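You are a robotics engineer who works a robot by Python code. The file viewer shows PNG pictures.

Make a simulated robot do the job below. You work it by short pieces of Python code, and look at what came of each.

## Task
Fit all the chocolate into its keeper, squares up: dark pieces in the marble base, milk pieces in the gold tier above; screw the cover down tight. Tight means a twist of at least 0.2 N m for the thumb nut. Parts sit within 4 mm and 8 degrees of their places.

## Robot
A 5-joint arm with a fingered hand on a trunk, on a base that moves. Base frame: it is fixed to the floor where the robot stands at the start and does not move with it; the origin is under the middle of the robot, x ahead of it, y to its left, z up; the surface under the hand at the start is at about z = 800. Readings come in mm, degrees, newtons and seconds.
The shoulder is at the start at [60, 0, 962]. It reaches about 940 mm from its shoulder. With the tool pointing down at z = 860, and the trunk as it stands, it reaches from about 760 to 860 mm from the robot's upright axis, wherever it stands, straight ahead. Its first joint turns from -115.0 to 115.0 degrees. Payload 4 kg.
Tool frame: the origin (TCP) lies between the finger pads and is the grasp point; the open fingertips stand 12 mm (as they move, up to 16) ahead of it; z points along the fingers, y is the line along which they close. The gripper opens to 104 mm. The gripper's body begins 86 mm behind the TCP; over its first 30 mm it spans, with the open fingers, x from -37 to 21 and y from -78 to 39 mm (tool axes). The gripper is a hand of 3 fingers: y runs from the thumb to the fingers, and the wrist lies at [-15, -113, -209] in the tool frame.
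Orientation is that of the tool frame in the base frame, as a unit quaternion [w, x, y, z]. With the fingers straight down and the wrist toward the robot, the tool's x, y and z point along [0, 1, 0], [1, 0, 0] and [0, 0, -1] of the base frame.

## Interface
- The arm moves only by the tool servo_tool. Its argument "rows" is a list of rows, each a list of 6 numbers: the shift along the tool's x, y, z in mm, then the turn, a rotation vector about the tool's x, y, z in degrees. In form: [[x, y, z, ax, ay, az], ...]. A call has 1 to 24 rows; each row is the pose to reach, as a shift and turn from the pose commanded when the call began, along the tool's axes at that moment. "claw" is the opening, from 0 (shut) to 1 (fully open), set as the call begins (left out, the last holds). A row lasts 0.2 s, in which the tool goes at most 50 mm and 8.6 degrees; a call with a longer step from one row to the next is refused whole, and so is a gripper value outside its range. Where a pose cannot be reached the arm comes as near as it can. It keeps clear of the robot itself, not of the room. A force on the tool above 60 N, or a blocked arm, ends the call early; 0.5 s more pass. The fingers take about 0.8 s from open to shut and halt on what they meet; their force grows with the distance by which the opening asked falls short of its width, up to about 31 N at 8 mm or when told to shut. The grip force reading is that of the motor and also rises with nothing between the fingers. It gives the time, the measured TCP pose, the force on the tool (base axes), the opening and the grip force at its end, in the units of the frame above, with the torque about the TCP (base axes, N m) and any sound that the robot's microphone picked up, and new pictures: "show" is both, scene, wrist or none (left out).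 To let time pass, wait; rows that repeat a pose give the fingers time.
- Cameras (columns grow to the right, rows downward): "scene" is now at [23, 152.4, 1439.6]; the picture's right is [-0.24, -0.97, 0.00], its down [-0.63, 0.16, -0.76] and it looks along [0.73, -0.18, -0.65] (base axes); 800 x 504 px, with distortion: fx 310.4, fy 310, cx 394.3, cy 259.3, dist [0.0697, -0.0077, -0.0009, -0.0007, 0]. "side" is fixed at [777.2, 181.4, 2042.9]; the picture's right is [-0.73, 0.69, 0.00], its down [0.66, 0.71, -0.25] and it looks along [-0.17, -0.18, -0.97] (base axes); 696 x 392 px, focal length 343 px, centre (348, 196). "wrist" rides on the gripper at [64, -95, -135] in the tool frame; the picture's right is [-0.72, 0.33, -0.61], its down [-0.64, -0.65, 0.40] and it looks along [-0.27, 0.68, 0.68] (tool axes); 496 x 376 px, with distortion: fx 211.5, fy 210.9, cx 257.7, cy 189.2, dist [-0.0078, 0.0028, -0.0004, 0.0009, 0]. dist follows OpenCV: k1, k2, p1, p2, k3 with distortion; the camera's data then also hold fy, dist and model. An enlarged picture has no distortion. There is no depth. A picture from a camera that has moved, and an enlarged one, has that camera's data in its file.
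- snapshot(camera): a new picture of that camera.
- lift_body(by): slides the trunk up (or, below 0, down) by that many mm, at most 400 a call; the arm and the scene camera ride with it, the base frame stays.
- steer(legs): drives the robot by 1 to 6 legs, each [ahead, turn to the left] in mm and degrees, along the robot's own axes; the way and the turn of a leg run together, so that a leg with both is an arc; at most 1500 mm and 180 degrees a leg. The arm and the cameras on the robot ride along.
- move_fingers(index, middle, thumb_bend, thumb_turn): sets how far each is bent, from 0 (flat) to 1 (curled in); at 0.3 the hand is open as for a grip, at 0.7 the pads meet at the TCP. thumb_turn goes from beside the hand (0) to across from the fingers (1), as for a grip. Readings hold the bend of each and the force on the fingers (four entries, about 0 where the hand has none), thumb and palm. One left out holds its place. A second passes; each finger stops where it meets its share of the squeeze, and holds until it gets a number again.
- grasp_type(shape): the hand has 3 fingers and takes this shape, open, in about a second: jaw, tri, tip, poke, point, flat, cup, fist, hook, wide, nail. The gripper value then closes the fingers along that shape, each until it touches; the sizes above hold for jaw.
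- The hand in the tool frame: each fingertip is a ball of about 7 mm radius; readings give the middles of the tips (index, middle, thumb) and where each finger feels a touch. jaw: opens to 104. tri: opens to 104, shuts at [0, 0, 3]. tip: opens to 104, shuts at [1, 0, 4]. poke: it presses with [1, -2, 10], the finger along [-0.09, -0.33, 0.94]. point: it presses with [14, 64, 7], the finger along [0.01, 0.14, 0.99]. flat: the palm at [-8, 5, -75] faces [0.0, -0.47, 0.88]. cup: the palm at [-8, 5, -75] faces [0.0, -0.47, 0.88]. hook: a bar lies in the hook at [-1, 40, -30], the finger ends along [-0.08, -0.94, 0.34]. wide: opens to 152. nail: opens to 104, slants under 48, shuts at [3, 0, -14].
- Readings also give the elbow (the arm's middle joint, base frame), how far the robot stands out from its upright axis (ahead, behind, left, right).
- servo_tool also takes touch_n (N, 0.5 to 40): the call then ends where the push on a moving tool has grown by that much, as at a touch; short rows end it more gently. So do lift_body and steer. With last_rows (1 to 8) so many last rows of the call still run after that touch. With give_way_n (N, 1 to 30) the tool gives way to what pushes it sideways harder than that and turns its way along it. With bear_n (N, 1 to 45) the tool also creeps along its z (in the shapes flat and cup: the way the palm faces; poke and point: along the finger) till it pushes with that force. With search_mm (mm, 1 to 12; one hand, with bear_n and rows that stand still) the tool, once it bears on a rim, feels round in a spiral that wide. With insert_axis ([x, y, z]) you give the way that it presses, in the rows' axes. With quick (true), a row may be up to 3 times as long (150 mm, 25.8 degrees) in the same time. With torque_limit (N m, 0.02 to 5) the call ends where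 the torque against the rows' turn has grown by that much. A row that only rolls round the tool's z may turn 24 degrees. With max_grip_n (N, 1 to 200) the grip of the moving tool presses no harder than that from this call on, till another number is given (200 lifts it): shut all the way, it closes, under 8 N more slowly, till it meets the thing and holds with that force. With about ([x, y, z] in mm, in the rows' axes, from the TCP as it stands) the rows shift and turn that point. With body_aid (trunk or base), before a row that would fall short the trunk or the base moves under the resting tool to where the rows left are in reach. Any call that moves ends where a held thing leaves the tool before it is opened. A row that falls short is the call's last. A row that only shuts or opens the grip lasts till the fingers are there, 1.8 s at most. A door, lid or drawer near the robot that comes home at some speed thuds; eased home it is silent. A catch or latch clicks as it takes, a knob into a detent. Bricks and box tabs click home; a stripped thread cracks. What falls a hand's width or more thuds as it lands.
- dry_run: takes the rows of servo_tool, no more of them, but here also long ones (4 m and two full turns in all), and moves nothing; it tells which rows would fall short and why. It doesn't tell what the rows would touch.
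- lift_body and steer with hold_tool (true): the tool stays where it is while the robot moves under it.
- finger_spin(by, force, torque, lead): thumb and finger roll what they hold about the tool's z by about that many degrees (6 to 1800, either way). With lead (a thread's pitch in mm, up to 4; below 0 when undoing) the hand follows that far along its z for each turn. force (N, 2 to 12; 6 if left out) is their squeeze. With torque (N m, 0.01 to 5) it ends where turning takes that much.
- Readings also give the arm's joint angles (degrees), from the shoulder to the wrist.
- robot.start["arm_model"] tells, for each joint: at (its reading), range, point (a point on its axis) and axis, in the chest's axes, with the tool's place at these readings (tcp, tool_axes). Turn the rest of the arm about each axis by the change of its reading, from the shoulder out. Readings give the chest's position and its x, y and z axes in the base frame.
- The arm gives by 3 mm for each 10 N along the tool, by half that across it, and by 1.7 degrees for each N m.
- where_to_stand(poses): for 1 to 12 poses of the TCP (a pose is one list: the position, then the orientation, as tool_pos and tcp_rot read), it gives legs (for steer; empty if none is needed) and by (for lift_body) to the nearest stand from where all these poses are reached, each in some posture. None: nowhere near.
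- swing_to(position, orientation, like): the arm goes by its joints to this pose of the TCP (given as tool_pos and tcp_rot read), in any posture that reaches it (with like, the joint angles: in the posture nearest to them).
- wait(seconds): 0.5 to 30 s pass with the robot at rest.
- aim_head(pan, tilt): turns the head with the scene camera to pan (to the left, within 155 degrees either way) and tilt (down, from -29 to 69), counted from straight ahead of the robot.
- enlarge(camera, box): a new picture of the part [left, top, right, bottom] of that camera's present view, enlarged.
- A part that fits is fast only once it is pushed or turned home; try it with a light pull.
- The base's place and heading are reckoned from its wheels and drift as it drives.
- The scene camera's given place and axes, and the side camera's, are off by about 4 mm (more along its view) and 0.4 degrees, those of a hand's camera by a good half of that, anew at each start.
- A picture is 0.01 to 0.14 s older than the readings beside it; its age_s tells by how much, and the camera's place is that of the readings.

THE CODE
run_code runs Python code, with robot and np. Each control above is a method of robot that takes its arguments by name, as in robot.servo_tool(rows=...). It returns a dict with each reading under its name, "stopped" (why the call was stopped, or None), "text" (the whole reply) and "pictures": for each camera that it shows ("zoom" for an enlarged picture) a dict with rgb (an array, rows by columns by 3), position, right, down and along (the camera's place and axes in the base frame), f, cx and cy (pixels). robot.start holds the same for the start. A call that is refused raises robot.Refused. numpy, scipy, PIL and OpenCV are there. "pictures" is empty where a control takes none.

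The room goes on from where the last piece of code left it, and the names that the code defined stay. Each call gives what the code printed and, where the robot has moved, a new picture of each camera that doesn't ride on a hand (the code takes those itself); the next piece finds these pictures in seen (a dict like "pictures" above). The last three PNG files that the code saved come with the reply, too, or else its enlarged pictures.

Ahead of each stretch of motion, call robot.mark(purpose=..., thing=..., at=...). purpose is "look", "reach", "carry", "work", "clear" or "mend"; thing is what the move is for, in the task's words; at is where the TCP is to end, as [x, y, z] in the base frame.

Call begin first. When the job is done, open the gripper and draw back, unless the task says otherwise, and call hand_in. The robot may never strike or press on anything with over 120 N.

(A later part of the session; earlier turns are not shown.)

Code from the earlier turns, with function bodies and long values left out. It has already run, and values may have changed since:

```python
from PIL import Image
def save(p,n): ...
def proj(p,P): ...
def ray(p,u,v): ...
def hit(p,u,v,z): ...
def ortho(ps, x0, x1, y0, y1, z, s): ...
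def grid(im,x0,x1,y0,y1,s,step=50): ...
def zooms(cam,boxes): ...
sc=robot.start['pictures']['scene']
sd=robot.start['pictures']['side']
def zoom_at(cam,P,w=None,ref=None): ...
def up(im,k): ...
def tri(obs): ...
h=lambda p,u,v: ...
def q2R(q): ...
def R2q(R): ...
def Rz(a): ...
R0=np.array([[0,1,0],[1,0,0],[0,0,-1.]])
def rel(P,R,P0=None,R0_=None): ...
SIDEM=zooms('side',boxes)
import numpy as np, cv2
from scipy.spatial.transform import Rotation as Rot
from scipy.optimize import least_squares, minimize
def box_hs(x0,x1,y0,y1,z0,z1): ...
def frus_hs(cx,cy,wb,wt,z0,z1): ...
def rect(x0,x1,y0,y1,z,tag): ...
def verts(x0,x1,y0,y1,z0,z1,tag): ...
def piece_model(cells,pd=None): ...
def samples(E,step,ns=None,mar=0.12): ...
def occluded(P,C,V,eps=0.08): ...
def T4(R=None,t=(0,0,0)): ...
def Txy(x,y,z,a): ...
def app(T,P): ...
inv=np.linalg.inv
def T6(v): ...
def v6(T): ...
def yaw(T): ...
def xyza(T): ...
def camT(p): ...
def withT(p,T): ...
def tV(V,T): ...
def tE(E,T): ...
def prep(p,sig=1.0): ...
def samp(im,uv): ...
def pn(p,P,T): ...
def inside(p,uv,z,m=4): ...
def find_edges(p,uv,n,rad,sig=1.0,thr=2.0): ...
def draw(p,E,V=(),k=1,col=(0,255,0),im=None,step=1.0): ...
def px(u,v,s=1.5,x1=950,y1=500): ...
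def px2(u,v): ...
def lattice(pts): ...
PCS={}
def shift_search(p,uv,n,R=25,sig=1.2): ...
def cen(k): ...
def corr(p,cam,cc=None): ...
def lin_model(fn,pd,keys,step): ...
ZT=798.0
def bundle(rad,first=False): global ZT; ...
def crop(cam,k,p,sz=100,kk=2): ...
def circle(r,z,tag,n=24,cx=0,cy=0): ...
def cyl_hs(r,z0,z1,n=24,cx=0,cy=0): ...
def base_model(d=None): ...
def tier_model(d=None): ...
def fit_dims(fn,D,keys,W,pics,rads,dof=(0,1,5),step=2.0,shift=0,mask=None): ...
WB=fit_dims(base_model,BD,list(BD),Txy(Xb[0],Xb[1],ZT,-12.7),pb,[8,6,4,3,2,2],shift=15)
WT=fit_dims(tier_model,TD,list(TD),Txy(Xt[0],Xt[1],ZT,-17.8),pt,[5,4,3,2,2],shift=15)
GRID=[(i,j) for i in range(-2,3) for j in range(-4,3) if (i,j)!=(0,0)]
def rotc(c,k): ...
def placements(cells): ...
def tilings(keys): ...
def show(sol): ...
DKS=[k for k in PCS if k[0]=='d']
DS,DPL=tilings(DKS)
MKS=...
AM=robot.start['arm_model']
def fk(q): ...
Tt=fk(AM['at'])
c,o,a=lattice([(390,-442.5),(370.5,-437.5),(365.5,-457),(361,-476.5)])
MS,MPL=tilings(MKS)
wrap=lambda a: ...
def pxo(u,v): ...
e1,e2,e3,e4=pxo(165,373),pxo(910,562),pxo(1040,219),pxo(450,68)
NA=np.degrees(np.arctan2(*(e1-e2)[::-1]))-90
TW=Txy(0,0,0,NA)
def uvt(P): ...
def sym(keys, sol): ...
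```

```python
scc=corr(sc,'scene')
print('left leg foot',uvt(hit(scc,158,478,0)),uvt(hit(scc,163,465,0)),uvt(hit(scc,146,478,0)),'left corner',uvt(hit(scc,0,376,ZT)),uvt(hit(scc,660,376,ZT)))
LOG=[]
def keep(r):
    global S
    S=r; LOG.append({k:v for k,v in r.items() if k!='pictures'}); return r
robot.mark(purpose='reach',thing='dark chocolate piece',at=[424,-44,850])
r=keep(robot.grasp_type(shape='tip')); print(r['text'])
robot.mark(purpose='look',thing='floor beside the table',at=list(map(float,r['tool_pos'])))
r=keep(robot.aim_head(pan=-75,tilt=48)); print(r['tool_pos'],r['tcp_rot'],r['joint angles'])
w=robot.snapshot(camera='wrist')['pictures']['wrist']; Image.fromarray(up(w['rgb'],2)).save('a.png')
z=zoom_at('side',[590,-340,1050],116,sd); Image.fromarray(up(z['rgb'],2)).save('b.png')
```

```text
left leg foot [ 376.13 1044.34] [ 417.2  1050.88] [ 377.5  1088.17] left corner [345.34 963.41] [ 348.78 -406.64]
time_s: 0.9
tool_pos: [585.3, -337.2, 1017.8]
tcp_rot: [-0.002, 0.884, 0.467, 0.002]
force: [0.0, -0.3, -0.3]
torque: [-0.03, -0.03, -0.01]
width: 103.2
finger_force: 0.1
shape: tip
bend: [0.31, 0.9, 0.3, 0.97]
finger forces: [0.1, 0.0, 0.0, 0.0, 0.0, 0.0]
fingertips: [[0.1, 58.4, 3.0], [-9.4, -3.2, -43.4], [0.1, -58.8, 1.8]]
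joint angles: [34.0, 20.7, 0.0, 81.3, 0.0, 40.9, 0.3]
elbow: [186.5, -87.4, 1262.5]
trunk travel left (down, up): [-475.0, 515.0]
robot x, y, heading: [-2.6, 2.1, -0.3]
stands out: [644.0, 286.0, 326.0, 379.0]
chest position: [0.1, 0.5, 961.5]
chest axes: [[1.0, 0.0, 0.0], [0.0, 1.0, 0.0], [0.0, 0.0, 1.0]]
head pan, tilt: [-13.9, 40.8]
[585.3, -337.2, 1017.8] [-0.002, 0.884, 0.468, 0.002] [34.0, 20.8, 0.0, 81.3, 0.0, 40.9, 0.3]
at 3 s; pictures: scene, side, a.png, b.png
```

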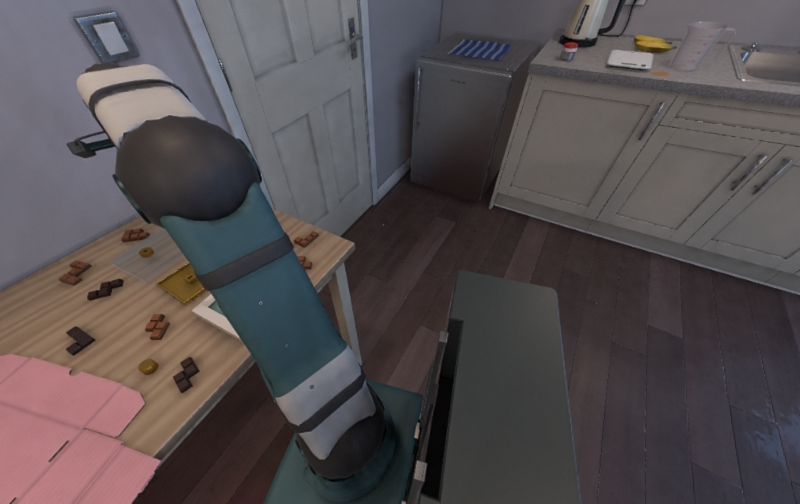

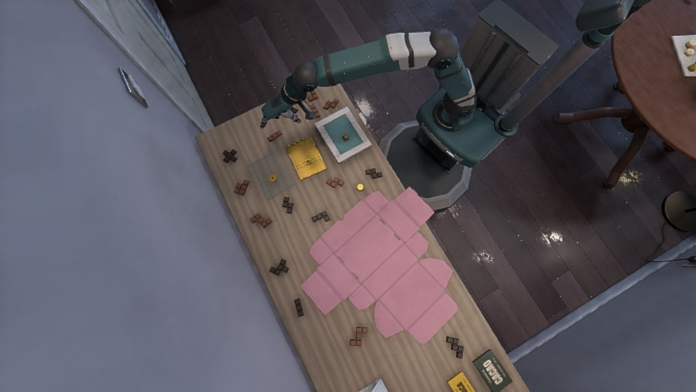

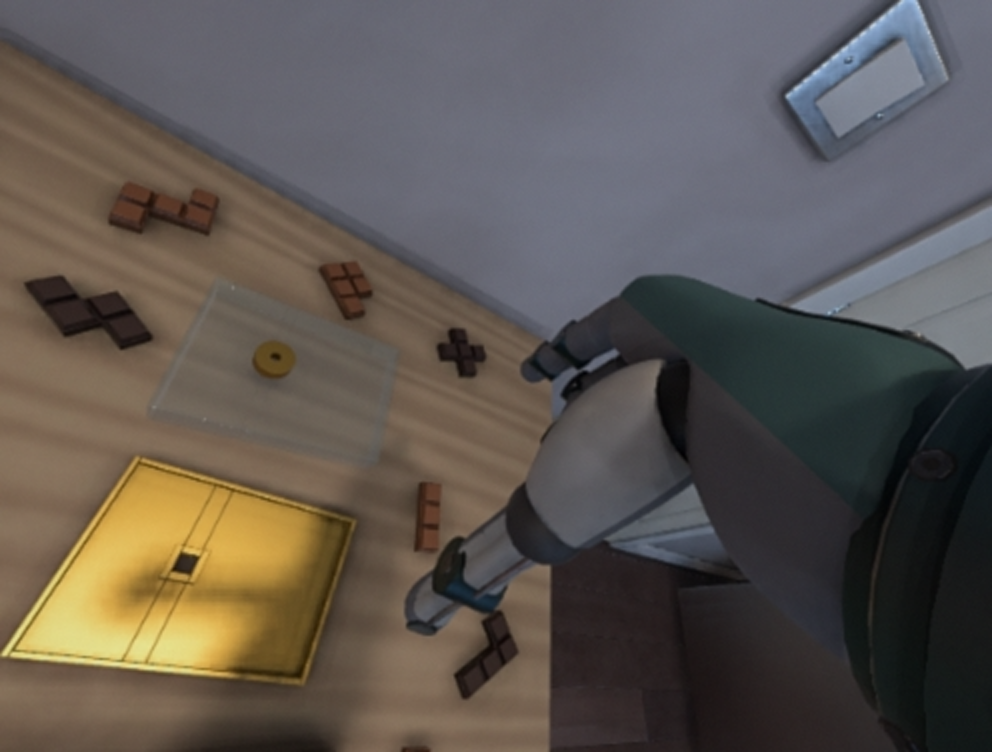

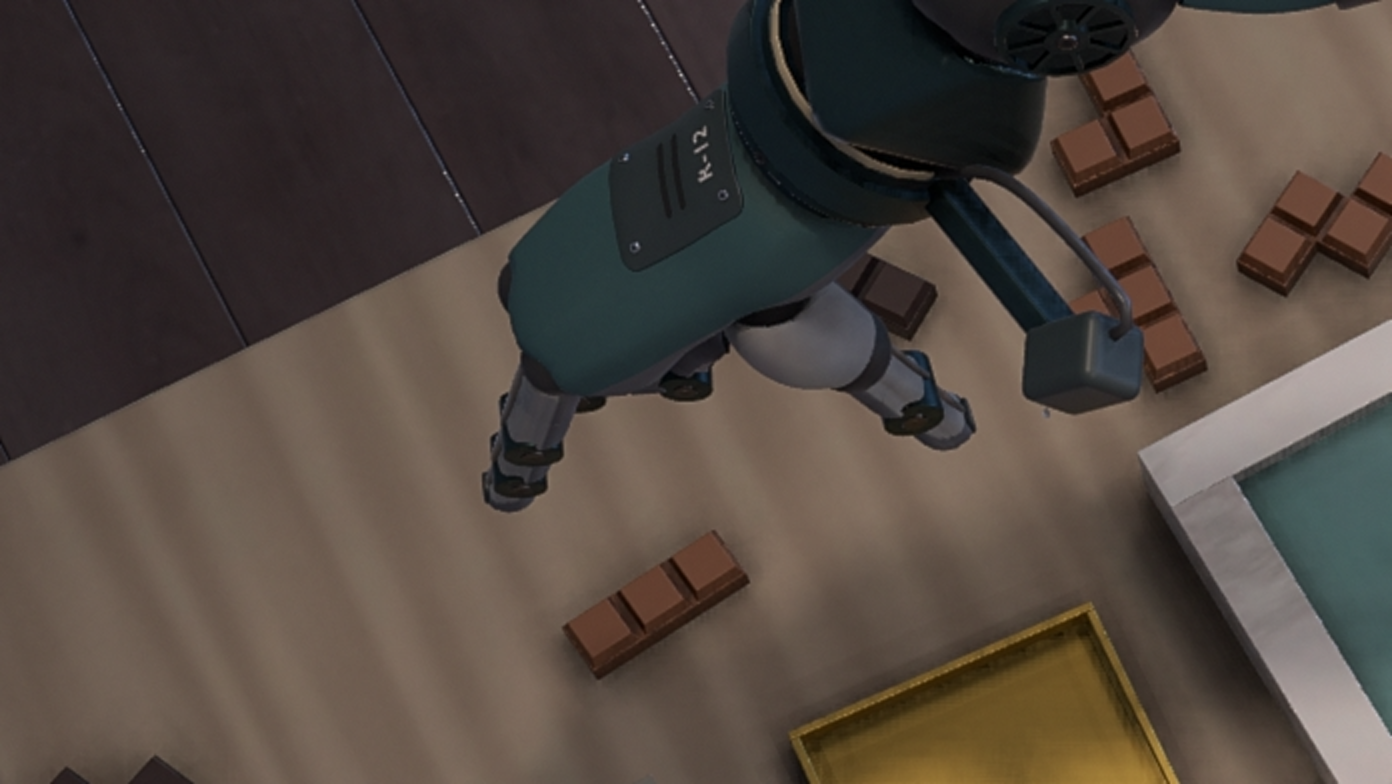

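```python
s2=corr(S['pictures']['scene'],'scene')
for n,(u,v) in dict(fridgeL=(411,182),fridgeR=(482,201),cabL=(490,208),cabR=(795,296),door=(372,205)).items(): print(n,uvt(hit(s2,u,v,0)))
print('counter',uvt(hit(s2,530,70,900)),uvt(hit(s2,798,102,900)),'corner',uvt(hit(s2,355,243,ZT)))
ztop=1190
for u,v in [(460,271),(556,290),(578,500)]: print('column top',[hit(s2,u,v,z).round(0) for z in (1150,1200,1250)])
sdc=corr(sd,'side')
print(tri([(s2,460,271),(corr(robot.enlarge(camera='side',box=[340,0,696,230])['pictures']['zoom'],'side'),652/2,52/2)]))
print(tri([(s2,556,290),(corr(robot.enlarge(camera='side',box=[340,0,696,230])['pictures']['zoom'],'side'),708/2,0/2)]))
ksrc=r'''
L1_,L2_=341.39,356.60
WT_=np.array([-15.12,-113.44,-209.16]); AX_=np.array([0,0.6019,0.7986]); AX_/=np.linalg.norm(AX_)
def Ry(a): return Rot.from_euler('y',a,degrees=True).as_matrix()
def Rx(a): return Rot.from_euler('x',a,degrees=True).as_matrix()
_Z=fk([0]*7)
def fk_chest(q): return fk(q)
def ik_chest(T,flip=None):
    """chest frame; returns joints and the azimuth misfit (deg)"""
    W=app(T,WT_); a=T[:3,:3]@AX_
    d=W[:2]-[60,0]; az=np.degrees(np.arctan2(d[1],d[0])); rho=np.linalg.norm(d)
    al=Rz(-az)@a; mis=np.degrees(np.arcsin(al[1]))
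    pit=np.degrees(np.arctan2(al[0],al[2]))%360
    D=np.hypot(rho,W[2]); c=(D*D-L1_**2-L2_**2)/(2*L1_*L2_)
    if abs(c)>1: return None,mis
    e=np.degrees(np.arccos(c)); line=np.degrees(np.arctan2(rho,W[2]))
    up_=line-np.degrees(np.arctan2(L2_*np.sin(np.radians(e)),L1_+L2_*np.cos(np.radians(e))))
    q2=up_-O1_; q4=e-(O2_-O1_); q6=pit-q2-q4
    Rw=Rz(az)@Ry(pit); M=Rw.T@T[:3,:3]@_Z[:3,:3].T
    q7=np.degrees(np.arctan2(M[1,0]-M[0,1],M[0,0]+M[1,1]))
    return np.array([-az,q2,0,q4,0,q6,q7]),mis
_p=np.array(AM['point']); 
def _ang(d): return np.degrees(np.arctan2(np.hypot(d[0],d[1]),d[2]))
O1_=_ang(_p[3]-_p[1])-AM['at'][1]; O2_=_ang(_p[5]-_p[3])-AM['at'][1]-AM['at'][3]
'''
exec(ksrc); print(O1_,O2_)
for q in ([34,20.76,0,81.29,0,40.95,.31],[-50,40,0,70,0,100,-150],[80,10,0,110,0,10,40]):
    print(ik_chest(fk(q)))
```

```text
fridgeL [  864.2  -1825.78]
fridgeR [  293.62 -1864.54]
cabL [  216.56 -1813.65]
cabR [-1372.13 -1840.31]
door [  978.41 -1426.2 ]
counter [  206.61 -1697.15] [ -718.83 -1709.87] corner [ 343.07 -408.62]
column top [array([ -54., -147., 1150.]), array([ -51., -103., 1200.]), array([ -49.,  -59., 1250.])]
column top [array([-156., -148., 1150.]), array([-135., -104., 1200.]), array([-115.,  -60., 1250.])]
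column top [array([-155.,   36., 1150.]), array([-135.,   47., 1200.]), array([-114.,   58., 1250.])]
(array([ -51.59, -118.26, 1181.06]), array([1.4, 1.4]))
(array([-145.53, -126.57, 1169.33]), array([3.5, 3.5]))
6.270729021834839 -6.0136617678447095
(array([34.  , 20.76,  0.  , 81.28,  0.  , 40.95,  0.31]), np.float64(0.002408170779604726))
(array([ -50.01,   40.01,    0.  ,   69.97,    0.  ,  100.02, -149.99]), np.float64(0.009896705343170591))
(array([ 80.  ,   9.99,   0.  , 110.  ,   0.  ,  10.  ,  40.  ]), np.float64(-0.005782203183029562))
at 3 s; pictures: 151_zoom.png, 152_zoom.png
```

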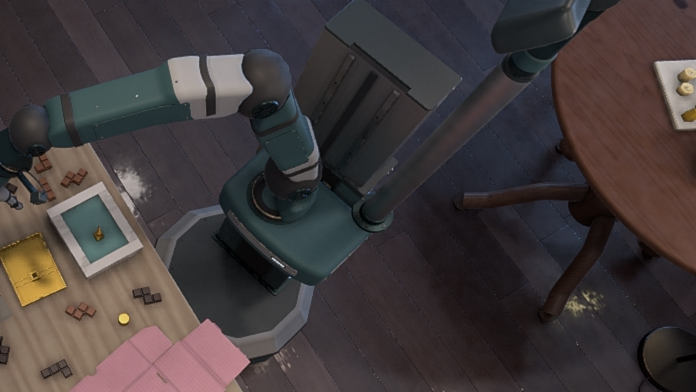

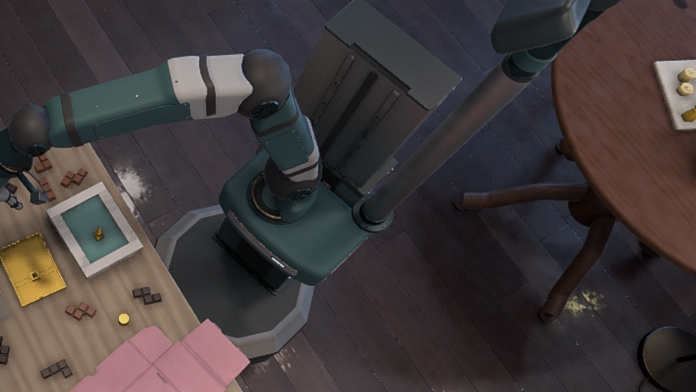

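```python
import itertools
BO=4.7  # ball centre beyond the cell border
def grips(cells):
    S_=set(cells); com=np.mean(cells,0)*20; out=[]
    for ax in (0,1):
        e=np.eye(2,dtype=int)[ax]; t=np.eye(2,dtype=int)[1-ax]
        for c in cells:
            c=np.array(c)
            if tuple(c-e) in S_: continue
            d=c.copy()
            while tuple(d+e) in S_: d=d+e
            lo=-4.0 if not (tuple(c-e-t) in S_ or tuple(d+e-t) in S_) else -2.0
            hi=4.0 if not (tuple(c-e+t) in S_ or tuple(d+e+t) in S_) else 2.0
            s=np.clip((com-c*20)@t,lo,hi)
            out.append(dict(a=c*20-e*(10+BO)+s*t,b=d*20+e*(10+BO)+s*t,kind='flat'))
    cc=[]
    for c in {(x+a,y+b) for x,y in cells for a in(-1,0,1) for b in(-1,0,1)}-S_:
        for sx in(-1,1):
            for sy in(-1,1):
                if (c[0]+sx,c[1]) in S_ and (c[0],c[1]+sy) in S_: cc.append((np.array(c)*20+np.array([sx,sy])*(10-BO),np.array([sx,sy])))
    for (p1,s1),(p2,s2_) in itertools.combinations(cc,2):
        if (s1==-s2_).all() and ((p2-p1)*s1>0).all(): out.append(dict(a=p1,b=p2,kind='corner'))
    res=[]
    for g in out:
        d=g['b']-g['a']; L=np.linalg.norm(d); off=abs(np.cross(np.r_[d/L,0],np.r_[com-g['a'],0])[2])
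        if off<=11:
            res.append(dict(g,L=L,off=off)); res.append(dict(g,a=g['b'],b=g['a'],L=L,off=off))   # a thumb, b index
    return res
GC=12.5; TIPZ=5.5
def grip_T(g,phi,c=GC,tipz=TIPZ,pitch=0):
    d=g['b']-g['a']; R=Rz(np.degrees(np.arctan2(d[1],d[0])))@R0@Rx(pitch)@Ry(phi)
    return T4(R,np.r_[(g['a']+g['b'])/2,c]-R@[0,0,tipz])
def hand_caps(L):
    y=L/2
    return [((0,y,5),(0,y+7,-16),8),((0,y+7,-16),(2,y+14,-38),11),((2,y+14,-38),(6,35,-72),11),
            ((0,-y,5),(0,-y-7,-18),8),((0,-y-7,-18),(0,-y-12,-48),11.5),((0,-y-12,-52),(0,-35,-85),18),
            ((-9,-3,-43),(-11,8,-25),9),((-11,8,-25),(-13,30,-24),10),((-13,30,-24),(-16,35,-70),10)]
def post_clear(Tk,L):
    # Tk: tool in keeper frame (z from the table)
    zs=np.linspace(28,69,15); Pp=np.stack([0*zs,0*zs,zs],1); rp=np.where(zs<45,6.0,3.0); m=1e9
    for a,b,r in hand_caps(L):
        a=app(Tk,a); b=app(Tk,b); t=np.clip((Pp-a)@(b-a)/((b-a)@(b-a)),0,1)
        m=min(m,(np.linalg.norm(Pp-a-t[:,None]*(b-a),axis=1)-r-rp).min())
    return m
ZFL={'d':19.1,'m':19.1+11.6+2.7}
def targets(k):
    sol=DS[0] if k[0]=='d' else MS[0]; PL={**DPL,**MPL}
    return [Txy(a*20,b*20,ZFL[k[0]],90*kk) for kk,a,b in PL[k][sol[k]]]
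def armline(Tw,flip):
    a=Tw[:3,:3]@AX_; W=app(Tw,WT_); d=a[:2]/np.linalg.norm(a[:2])*(-1 if flip else 1)
    return W,d
def joints_at(Tw,J,hd,cz=961.5):
    C=Txy(*(J-60*np.array([np.cos(np.radians(hd)),np.sin(np.radians(hd))])),cz,hd)
    return ik_chest(inv(C)@Tw)
LIM=np.array([[-107,107],[-14,150],[-1,1],[14,140],[-1,1],[-112,112],[-170,170]])
def okq(q): return q is not None and (q>=LIM[:,0]).all() and (q<=LIM[:,1]).all()
def rho_range(Tw,flip,cz=961.5,up_=(0,45)):
    W,d=armline(Tw,flip); az=np.degrees(np.arctan2(d[1],d[0]))
    r=[rho for rho in range(240,700,10) if all(okq(joints_at(T4(None,(0,0,h_))@Tw,W[:2]-rho*d,az,cz)[0]) for h_ in up_)]
    return W,d,az,r
def cell_of(P): return (int(np.round(P[0]/20)),int(np.round(P[1]/20)))
def owner(k,P):
    sol=DS[0] if k[0]=='d' else MS[0]; c=cell_of(P)
    for kk,s in sol.items():
        if c in s: return kk
    return 'post' if c==(0,0) else 'rim'
OPT={}
for k in PCS:
    OPT[k]=[]
    for gi,g in enumerate(grips(PCS[k]['cells'])):
        for phi in range(-35,36,5):
            Tg=grip_T(g,phi); Wp,dp=armline(PCS[k]['T']@Tg,False); Ap=wrap(np.degrees(np.arctan2(dp[1],dp[0]))-NA)
            if abs(Ap)>70: continue
            rp=rho_range(PCS[k]['T']@Tg,False)[3]
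            rp=[r for r in rp if (lambda j:j[0]<=190 and j[1]<800 or (j[1]<-720 and j[0]<400))(uvt(Wp[:2]-r*dp))]
            if not rp: continue
            for ti,Tt_ in enumerate(targets(k)):
                Tk=Tt_@Tg; cl=post_clear(Tk,g['L']+4); ow=(owner(k,app(Tt_,np.r_[g['a'],0])),owner(k,app(Tt_,np.r_[g['b'],0])))
                if 'post' in ow or cl<0: continue
                for flip in (False,True):
                    Wt,dt=armline(WB@Tk,flip); At=wrap(np.degrees(np.arctan2(dt[1],dt[0]))-NA)
                    if not -50<At<80: continue
                    rt=rho_range(WB@Tk,flip)[3]
                    rt=[r for r in rt if (lambda j:j[0]<=150 or (j[1]<-720 and j[0]<400))(uvt(Wt[:2]-r*dt))]
                    if rt: OPT[k].append(dict(gi=gi,g=g,phi=phi,ti=ti,flip=flip,Ap=Ap,At=At,rp=rp,rt=rt,Wp=Wp,dp=dp,Wt=Wt,dt=dt,cl=cl,ow=ow))
    print(k)
    key=lambda o:(o['gi'],o['ti'],o['flip'])
    for kk,grp in itertools.groupby(sorted(OPT[k],key=key),key):
        grp=list(grp); o=grp[0]; e=grp[-1]; g=o['g']
        print('   ',kk,g['kind'],'L %.0f off %.0f'%(g['L'],g['off']),o['ow'],'phi %d..%d Ap %.0f..%.0f At %.0f..%.0f cl %.0f..%.0f'%(o['phi'],e['phi'],o['Ap'],e['Ap'],o['At'],e['At'],o['cl'],e['cl']))
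```

```text
dW
    (0, 0, False) flat L 49 off 2 ('dF', 'dS2') phi -35..-10 Ap 11..36 At 54..78 cl 14..3
    (7, 0, False) corner L 31 off 7 ('dI', 'dS2') phi -30..0 Ap -3..31 At 40..73 cl 16..4
dI
    (0, 0, False) flat L 29 off 0 ('rim', 'dF') phi -10..35 Ap -25..26 At -12..38 cl 18..33
    (0, 1, True) flat L 29 off 0 ('dF', 'rim') phi -10..25 Ap -25..18 At -12..30 cl 31..3
dF
    (3, 0, True) flat L 49 off 2 ('dX', 'dI') phi 20..35 Ap -30..-17 At 26..38 cl 26..16
    (5, 0, True) corner L 31 off 6 ('dL2', 'dI') phi 35..35 Ap -35..-35 At 21..21 cl 26..26
dL1
    (0, 0, True) flat L 69 off 1 ('rim', 'dS2') phi -35..35 Ap -38..37 At -36..38 cl 11..26
dS1
    (0, 0, False) flat L 49 off 8 ('dX', 'dL1') phi -30..-10 Ap 19..39 At 58..78 cl 1..14
    (2, 0, False) flat L 49 off 8 ('dX', 'dL1') phi -35..-10 Ap 15..39 At 54..78 cl 11..26
    (7, 0, False) corner L 31 off 0 ('dX', 'dL1') phi -35..0 Ap -3..35 At 36..73 cl 1..16
    (7, 1, True) corner L 31 off 0 ('dL1', 'dX') phi -30..-25 Ap 1..5 At 40..44 cl 16..16
dS2
    (0, 0, False) flat L 49 off 8 ('dW', 'dS1') phi -35..-5 Ap -54..-23 At -36..-5 cl 14..0
    (0, 1, True) flat L 49 off 8 ('dL1', 'rim') phi -25..35 Ap -46..21 At -28..38 cl 1..24
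    (2, 0, False) flat L 49 off 8 ('rim', 'dL1') phi -35..15 Ap -54..3 At -36..20 cl 24..0
    (2, 1, True) flat L 49 off 8 ('dS1', 'dW') phi -30..35 Ap -50..21 At -32..38 cl 1..14
    (4, 0, False) flat L 49 off 0 ('dW', 'rim') phi -35..-10 Ap 36..61 At 54..78 cl 7..6
    (7, 0, False) corner L 31 off 0 ('dW', 'dL1') phi -35..20 Ap -36..26 At -18..43 cl 22..1
    (7, 1, True) corner L 31 off 0 ('dL1', 'dW') phi -35..30 Ap -36..35 At -18..52 cl 1..22
dX
    (0, 0, False) flat L 69 off 0 ('dF', 'rim') phi -35..20 Ap -13..49 At -36..26 cl 9..30
    (0, 1, False) flat L 69 off 0 ('dL2', 'dS1') phi -10..-10 Ap 11..11 At 78..78 cl 1..1
    (0, 2, True) flat L 69 off 0 ('rim', 'dF') phi -35..20 Ap -13..49 At -36..26 cl 30..3
    (3, 1, False) flat L 69 off 0 ('dF', 'rim') phi 25..35 Ap -36..-28 At 30..38 cl 30..30
    (3, 3, True) flat L 69 off 0 ('rim', 'dF') phi 25..25 Ap -36..-36 At 30..30 cl 1..1
    (4, 0, False) corner L 42 off 0 ('dF', 'dS1') phi -35..-15 Ap 32..50 At 9..27 cl 10..22
    (4, 2, True) corner L 42 off 0 ('dS1', 'dF') phi -35..-15 Ap 32..50 At 9..27 cl 30..29
    (6, 0, False) corner L 42 off 0 ('dW', 'dL2') phi 0..35 Ap -21..17 At -44..-7 cl 3..10
    (6, 1, False) corner L 42 off 0 ('dF', 'dS1') phi -5..30 Ap -27..13 At 40..80 cl 28..30
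mZ1
    (2, 0, False) flat L 69 off 0 ('mZ2', 'mL') phi -35..-15 Ap 23..41 At 54..72 cl 18..8
mZ2
    (0, 0, False) flat L 29 off 0 ('mS1', 'mZ1') phi -35..-10 Ap -26..-2 At 54..78 cl 16..5
mP
    (5, 0, True) flat L 49 off 0 ('rim', 'mZ2') phi 15..25 Ap -29..-18 At 20..30 cl 10..3
mI
    (0, 0, False) flat L 69 off 0 ('mS1', 'rim') phi -35..35 Ap -30..44 At -36..38 cl 36..68
    (0, 1, True) flat L 69 off 0 ('rim', 'mS1') phi -35..35 Ap -30..44 At -36..38 cl 68..26
    (2, 0, False) flat L 29 off 0 ('rim', 'mP') phi -35..-25 Ap 60..68 At 54..62 cl 37..38
mS1
    (0, 0, False) flat L 49 off 0 ('rim', 'mZ2') phi -35..-10 Ap -7..17 At 54..78 cl 34..29
    (3, 0, False) flat L 49 off 8 ('mZ2', 'mP') phi 0..35 Ap -60..-22 At 1..38 cl 50..51
    (3, 1, True) flat L 49 off 8 ('mI', 'rim') phi 10..35 Ap -47..-22 At 14..38 cl 55..30
    (5, 0, False) flat L 49 off 8 ('rim', 'mI') phi 0..35 Ap -60..-22 At 1..38 cl 64..64
    (5, 1, True) flat L 49 off 8 ('mP', 'mZ2') phi 10..35 Ap -47..-22 At 14..38 cl 37..18
    (7, 0, False) corner L 31 off 0 ('mZ2', 'mI') phi 15..35 Ap -58..-40 At 2..21 cl 61..61
    (7, 1, True) corner L 31 off 0 ('mI', 'mZ2') phi 15..35 Ap -58..-40 At 2..21 cl 42..28
mS2
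    (0, 0, False) flat L 49 off 8 ('mP', 'mT') phi -35..-10 Ap -7..17 At 54..78 cl 17..27
    (2, 0, False) flat L 49 off 8 ('mP', 'mT') phi -35..-10 Ap -7..17 At 54..78 cl 3..14
    (7, 0, False) corner L 31 off 0 ('mP', 'mT') phi -35..-25 Ap 11..19 At 72..80 cl 7..10
dL2
    (0, 0, False) flat L 49 off 11 ('rim', 'dX') phi -35..-10 Ap -3..21 At 54..78 cl 17..26
    (2, 0, False) flat L 29 off 3 ('rim', 'dX') phi -35..-10 Ap -3..21 At 54..78 cl 35..37
    (5, 0, False) flat L 69 off 1 ('dF', 'rim') phi 0..35 Ap -56..-19 At 1..38 cl 63..64
mT
    (2, 0, False) flat L 69 off 1 ('mL', 'rim') phi -35..-20 Ap 53..66 At -36..-23 cl 26..26
    (3, 0, True) flat L 69 off 1 ('rim', 'mL') phi 20..35 Ap -65..-53 At 26..38 cl 26..26
mL
    (0, 0, False) flat L 49 off 11 ('rim', 'mT') phi -35..15 Ap -37..19 At -36..20 cl 23..3
    (2, 0, False) flat L 29 off 3 ('rim', 'mZ1') phi -35..0 Ap -37..0 At -36..1 cl 18..2
    (4, 0, False) flat L 69 off 1 ('mZ1', 'rim') phi -35..-20 Ap 53..66 At 54..67 cl 26..26
at 3 s; pictures: none, as the robot has not moved
```

```python
import re
D=np.eye(4)   # true world = D @ reported
def toolT(r=None):
    r=r or S; return T4(q2R(r['tcp_rot']),r['tool_pos'])
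def chestT(r=None):
    r=r or S; R=np.array(r['chest axes']).T; U,_,W=np.linalg.svd(R); return T4(U@W,r['chest position'])
def pose_from(P,pit,roll):
    Rl=Ry(pit)@Rz(roll)@_Z[:3,:3]; e=-(Rl@WT_)[1]; d=np.asarray(P[:2])-[60,0]
    az=np.degrees(np.arctan2(d[1],d[0])-np.arcsin(e/np.linalg.norm(d)))
    U,_,W=np.linalg.svd(Rz(az)@Rl); return T4(U@W,P)
def par(T):
    W=app(T,WT_); az=np.degrees(np.arctan2(W[1],W[0]-60)); al=Rz(-az)@T[:3,:3]@AX_
    pit=np.degrees(np.arctan2(al[0],al[2]))%360; M=(Rz(az)@Ry(pit)).T@T[:3,:3]@_Z[:3,:3].T
    d=T[:2,3]-[60,0]
    return np.array([np.hypot(*d),np.degrees(np.arctan2(d[1],d[0])),T[2,3],pit,np.degrees(np.arctan2(M[1,0]-M[0,1],M[0,0]+M[1,1]))])
def unpar(x): return pose_from(np.array([60+x[0]*np.cos(np.radians(x[1])),x[0]*np.sin(np.radians(x[1])),x[2]]),x[3],x[4])
def mis(T):
    W=app(T,WT_); az=np.degrees(np.arctan2(W[1],W[0]-60)); return np.degrees(np.arcsin((Rz(-az)@T[:3,:3]@AX_)[1]))
def path(Ts,vmax=42,wmax=7.5,blend=25):
    """chest-frame poses through way points, corners rounded, eased at the ends"""
    X=np.array([par(T) for T in Ts]); dense=[]
    for a,b,Ta,Tb in zip(X[:-1],X[1:],Ts[:-1],Ts[1:]):
        L=max(np.linalg.norm(Ta[:3,3]-Tb[:3,3]),np.abs(b-a)[3:].max()*5,2); n=int(L/2)+1
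        dense.append(a+(b-a)*(np.arange(n)/n)[:,None])
    Xd=np.vstack(dense+[X[-1:]])
    if blend and len(Ts)>2:
        from scipy.ndimage import uniform_filter1d
        m=min(int(blend/2),len(Xd)//2-1)
        if m>0:
            Xp=np.vstack([2*Xd[0]-Xd[m:0:-1],Xd,2*Xd[-1]-Xd[-2:-m-2:-1]]); Xd=uniform_filter1d(Xp,2*m+1,axis=0)[m:-m]
    Td=[unpar(x) for x in Xd]
    c=np.r_[0,np.cumsum([max(np.linalg.norm(a[:3,3]-b[:3,3])/vmax,np.linalg.norm(v6(inv(a)@b)[3:])/wmax) for a,b in zip(Td[:-1],Td[1:])])]
    n=int(np.ceil(c[-1]+1.4)); sp=np.minimum(1,np.minimum(np.arange(n)+0.8,n-np.arange(n)-0.4)/2.0)
    while sp.sum()<c[-1]: n+=1; sp=np.minimum(1,np.minimum(np.arange(n)+0.8,n-np.arange(n)-0.4)/2.0)
    s=np.cumsum(sp)/sp.sum()*c[-1]
    return [unpar(np.array([np.interp(a,c,Xd[:,j]) for j in range(5)])) for a in s]
CMD=unpar(par(inv(chestT())@toolT()))   # commanded pose, chest frame
def brief(r): 
    print('  t',r['time_s'],'stop',r['stopped'],'F',r['force'],'w',r['width'],'grip',r['finger_force'],'ff',r['finger forces'],'q',r['joint angles'])
    extra=[l for l in r['text'].split('\n') if l and not re.match(r'(time_s|tool_pos|tcp_rot|force|torque|width|finger_force|shape|bend|finger forces|fingertips|joint angles|elbow|trunk travel|robot x|stands out|chest|head pan)',l)]
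    if extra: print('   ',extra)
def run(Ts,**kw):
    global CMD
    for T in Ts:
        q,_=ik_chest(T); assert q is not None and abs(q[0])<111 and -17<q[1]<154 and 3<q[3]<146 and abs(q[5])<114.5 and abs(q[6])<171.5,q
    for i in range(0,len(Ts),24):
        ch=Ts[i:i+24]; rows=[[round(float(a),3) for a in v6(inv(CMD)@T)] for T in ch]
        r=keep(robot.servo_tool(rows=rows,**kw))
        if r['stopped']:
            CMD=inv(chestT())@toolT(); break
        CMD=ch[-1]
    brief(r); print('   track err',v6(inv(CMD)@inv(chestT())@toolT()))
    return r
def chestW(): return D@chestT()
def toolW(): return D@toolT()
def baseUV():
    C=inv(TW)@chestW(); return np.array([C[0,3],C[1,3],yaw(C)])
CH=np.array([[175,-90],[155,-125],[-155,-125],[-155,125],[-120,205],[155,205],[175,170]],float)
CHd=np.vstack([a+(b-a)*np.linspace(0,1,6)[:,None] for a,b in zip(CH,np.roll(CH,-1,0))])
def dbox(P,u0,u1,v0,v1):
    du=np.maximum(u0-P[...,0],P[...,0]-u1); dv=np.maximum(v0-P[...,1],P[...,1]-v1)
    return np.hypot(np.maximum(du,0),np.maximum(dv,0))+np.minimum(np.maximum(du,dv),0)
def clearance(B):
    B=np.atleast_2d(B); h=np.radians(B[:,2]); c,s=np.cos(h)[:,None],np.sin(h)[:,None]
    P=np.stack([B[:,:1]+c*CHd[:,0]-s*CHd[:,1],B[:,1:2]+s*CHd[:,0]+c*CHd[:,1]],-1)
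    m=np.minimum(dbox(P,345,2000,-410,1200),dbox(P,300,400,160,315)).min(1)
    m=np.minimum(m,dbox(B[:,:2],370,420,-390,-340)-288); m=np.minimum(m,dbox(B[:,:2],370,420,1040,1090)-288)
    m=np.minimum(m,1130-B[:,1]-300); m=np.minimum(m,B[:,1]+1690-330); m=np.minimum(m,np.hypot(B[:,0]+1272,B[:,1]-337)-620-330)
    return m
def roll_out(B,legs,n=14):
    out=[np.array(B,float)[None]]; B=np.array(B,float)
    for L,a in legs:
        s=np.linspace(0,1,n+1)[1:]; hh=np.radians(a)*s; ch=L*s*np.sinc(hh/2/np.pi); d=np.radians(B[2])+hh/2
        seg=np.stack([B[0]+ch*np.cos(d),B[1]+ch*np.sin(d),B[2]+a*s],1); out.append(seg); B=seg[-1]
    return np.vstack(out)
def plan_drive(Tw,flip,rho,B=None,clear=85,nlegs=(1,2,3),hpref=85,hw=0.012,rpref=None,extra=None,qmax=103):
    B=baseUV() if B is None else B
    W,d=armline(inv(TW)@Tw,flip); az=np.degrees(np.arctan2(d[1],d[0])); best=None; rng=np.random.default_rng(0)
    c0=min(clear,clearance(B)[0]-1)
    def ev(x):
        P=roll_out(B,x.reshape(-1,2)*[100,10]); e=P[-1]; J=e[:2]+60*np.array([np.cos(np.radians(e[2])),np.sin(np.radians(e[2]))])
        v=W[:2]-J; return P,e,d[0]*v[1]-d[1]*v[0],v@d,wrap(e[2]-az)
    def cost(x):
        P,e,lat,r,q1=ev(x); l=x.reshape(-1,2)
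        return (np.sqrt((l[:,0]/2.5)**2+(l[:,1]/3)**2+1e-4)).sum()+hw*(e[2]-hpref)**2/10+(0 if rpref is None else ((r-rpref)/150)**2)+(extra(e) if extra else 0)
    def ineq(x):
        P,e,lat,r,q1=ev(x); cl=clearance(P[1:])
        return np.r_[(cl-c0)/50,(cl[-1]-clear)/50,(r-rho[0])/50,(rho[1]-r)/50,(qmax-q1)/10,(qmax+q1)/10,14.9-np.abs(x[0::2])]
    for n in nlegs:
        for t in range(8):
            x0=rng.normal(0,1,2*n)*np.tile([4,3],n)/n
            s=minimize(cost,x0,method='SLSQP',constraints=[dict(type='eq',fun=lambda x:ev(x)[2]/50),dict(type='ineq',fun=ineq)],options=dict(maxiter=60,ftol=1e-5))
            if abs(ev(s.x)[2])<0.3 and ineq(s.x).min()>-0.02 and (best is None or s.fun+1.2*n<best[0]): best=(s.fun+1.2*n,s.x)
    if best is None: return None
    P,e,lat,r,q1=ev(best[1]); legs=[[round(float(a*100),1),round(float(b*10),2)] for a,b in best[1].reshape(-1,2)]
    print('legs',legs,'end',e.round(0),'rho %.0f q1 %.0f az %.1f clear %.0f cost %.1f'%(r,q1,az,clearance(P).min(),best[0]))
    return dict(legs=legs,end=e,P=P,C=TW@Txy(e[0],e[1],chestT()[2,3],e[2]))
def up_(T,h): return T4(None,(0,0,h))@T
def opt(k,gi,ti,flip,phi): return next(o for o in OPT[k] if (o['gi'],o['ti'],o['flip'],o['phi'])==(gi,ti,flip,phi))
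o=opt('dW',7,0,False,-20); print(o['Ap'],o['At'],o['cl'],o['rp'],o['rt'])
Tg=grip_T(o['g'],-20)
pl=plan_drive(PCS['dW']['T']@Tg,False,(330,600),hpref=90,hw=0.03)
pl2=plan_drive(WB@targets('dW')[0]@Tg,False,(330,620),B=pl['end'])
Tpre=unpar(par(inv(pl['C'])@up_(PCS['dW']['T']@Tg,100))); print(par(CMD),par(Tpre),ik_chest(Tpre))
print(np.array([app(Txy(b[0],b[1],961.5,b[2]),Tpre[:3,3]) for b in pl['P'][::3]]).round(0))
print(robot.dry_run(rows=[[0,0,0,0,0,0]])['text'], app(toolT(),np.array(S['fingertips'])))
```

```text
6.512935339653865 49.028242178467536 15.423010012181184 [310, 320, 330, 340, 350, 360, 370, 380, 390, 400, 410, 420, 430, 440, 450, 460, 470, 480, 490, 500, 510, 520, 530, 540, 550, 560, 570, 580, 590, 600, 610, 620, 630, 640, 650, 660, 670, 680, 690] [300, 310, 320, 330, 340, 350, 360, 370, 380, 390, 400, 410, 420, 430, 440, 450, 460, 470, 480, 490, 500, 510, 520, 530, 540, 550, 560, 570, 580, 590, 600, 610, 620, 630, 640, 650, 660, 670, 680]
legs [[-6.9, 65.07], [633.0, 14.64]] end [ 33. 626.  94.] rho 330 q1 87 az 6.5 clear 136 cost 7.2
legs [[-1344.9, -17.01]] end [ -74. -710.   77.] rho 596 q1 28 az 49.0 clear 85 cost 6.7
[624.4  -32.74  56.3  143.08   0.16] [457.02 -88.1  -43.13 138.62 -31.16] (array([ 87.44,  -2.35,   0.  , 129.06,   0.  ,  11.91, -31.16]), np.float64(0.008169526530970996))
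[[ 185. -424.  918.]
 [ 281. -367.  918.]
 [ 360. -289.  918.]
 [ 417. -195.  918.]
 [ 451.  -89.  918.]
 [ 466.   38.  918.]
 [ 485.  197.  918.]
 [ 495.  358.  918.]
 [ 496.  518.  918.]
 [ 488.  679.  918.]]
every row is in reach
fingertips at the last pose, as now bent (base frame): [[634.0, -368.0, 1017.0], [577.0, -340.0, 1065.0], [536.0, -302.0, 1017.0]] [[ 633.61 -369.3  1015.41]
 [ 577.22 -341.92 1063.26]
 [ 535.88 -302.63 1015.7 ]]
at 3 s; pictures: scene, side
```

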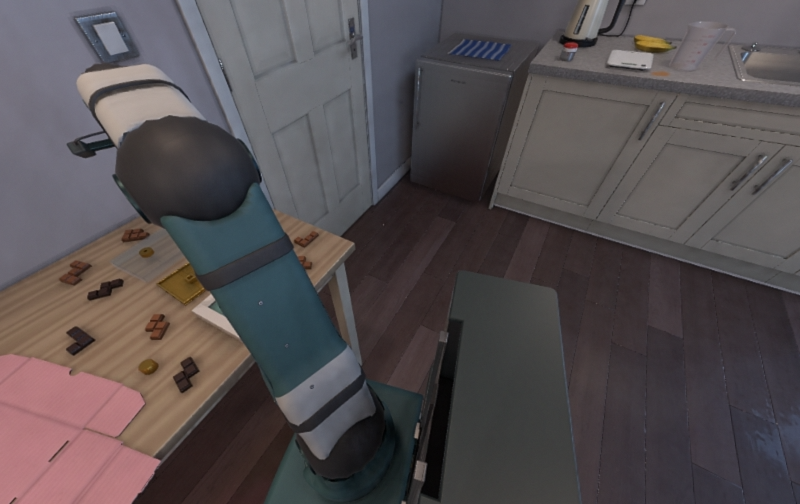

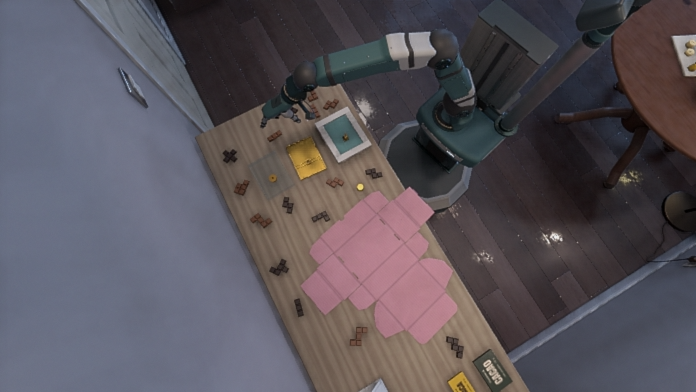

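```python
CMD=unpar(par(fk(AM['at'])))
Tgoal=PCS['dW']['T']@Tg
robot.mark(purpose='reach',thing='dark W piece',at=[float(a) for a in Tgoal[:3,3]])
Tpre=unpar(par(inv(pl['C'])@up_(Tgoal,95)))
r=run(path([CMD,Tpre]),claw=0.33)
print(r['tool_pos'],r['fingertips'],r['chest position'],r['robot x, y, heading'])
print(robot.dry_run(rows=[[0,0,0,0,0,0]])['text'], app(chestT()@CMD,np.array(S['fingertips'])))
w=robot.snapshot(camera='wrist')['pictures']['wrist']; Image.fromarray(up(w['rgb'],2)).save('a.png')
z=zoom_at('scene',S['tool_pos'],200); Image.fromarray(up(z['rgb'],2)).save('b.png')
z=zoom_at('side',[400,-400,810],140,sd); Image.fromarray(up(z['rgb'],2)).save('c.png')
```

```text
t 6.2 stop None F [0.0, 0.4, 0.5] w 33.5 grip 0.0 ff [0.1, 0.0, 0.0, 0.0, 0.0, 0.0] q [87.4, -2.1, 0.0, 129.6, 0.0, 11.0, -31.1]
    ["joints allow a turn about the tool's z of: [0.0, 0.0]"]
   track err [ 0.35  1.22 -0.69 -0.15 -0.06 -0.03]
[76.3, -457.1, 913.9] [[-0.2, 24.3, 3.8], [-8.3, -4.6, -48.8], [0.3, -24.5, 3.0]] [0.1, 0.5, 961.5] [-2.6, 2.1, -0.3]
every row is in reach
fingertips at the last pose, as now bent (base frame): [[85.0, -479.0, 910.0], [80.0, -450.0, 962.0], [63.0, -435.0, 911.0]] [[  84.94 -478.6   909.88]
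 [  81.08 -448.12  962.07]
 [  63.47 -434.78  910.44]]
at 6 s; pictures: scene, side, a.png, b.png, c.png
```

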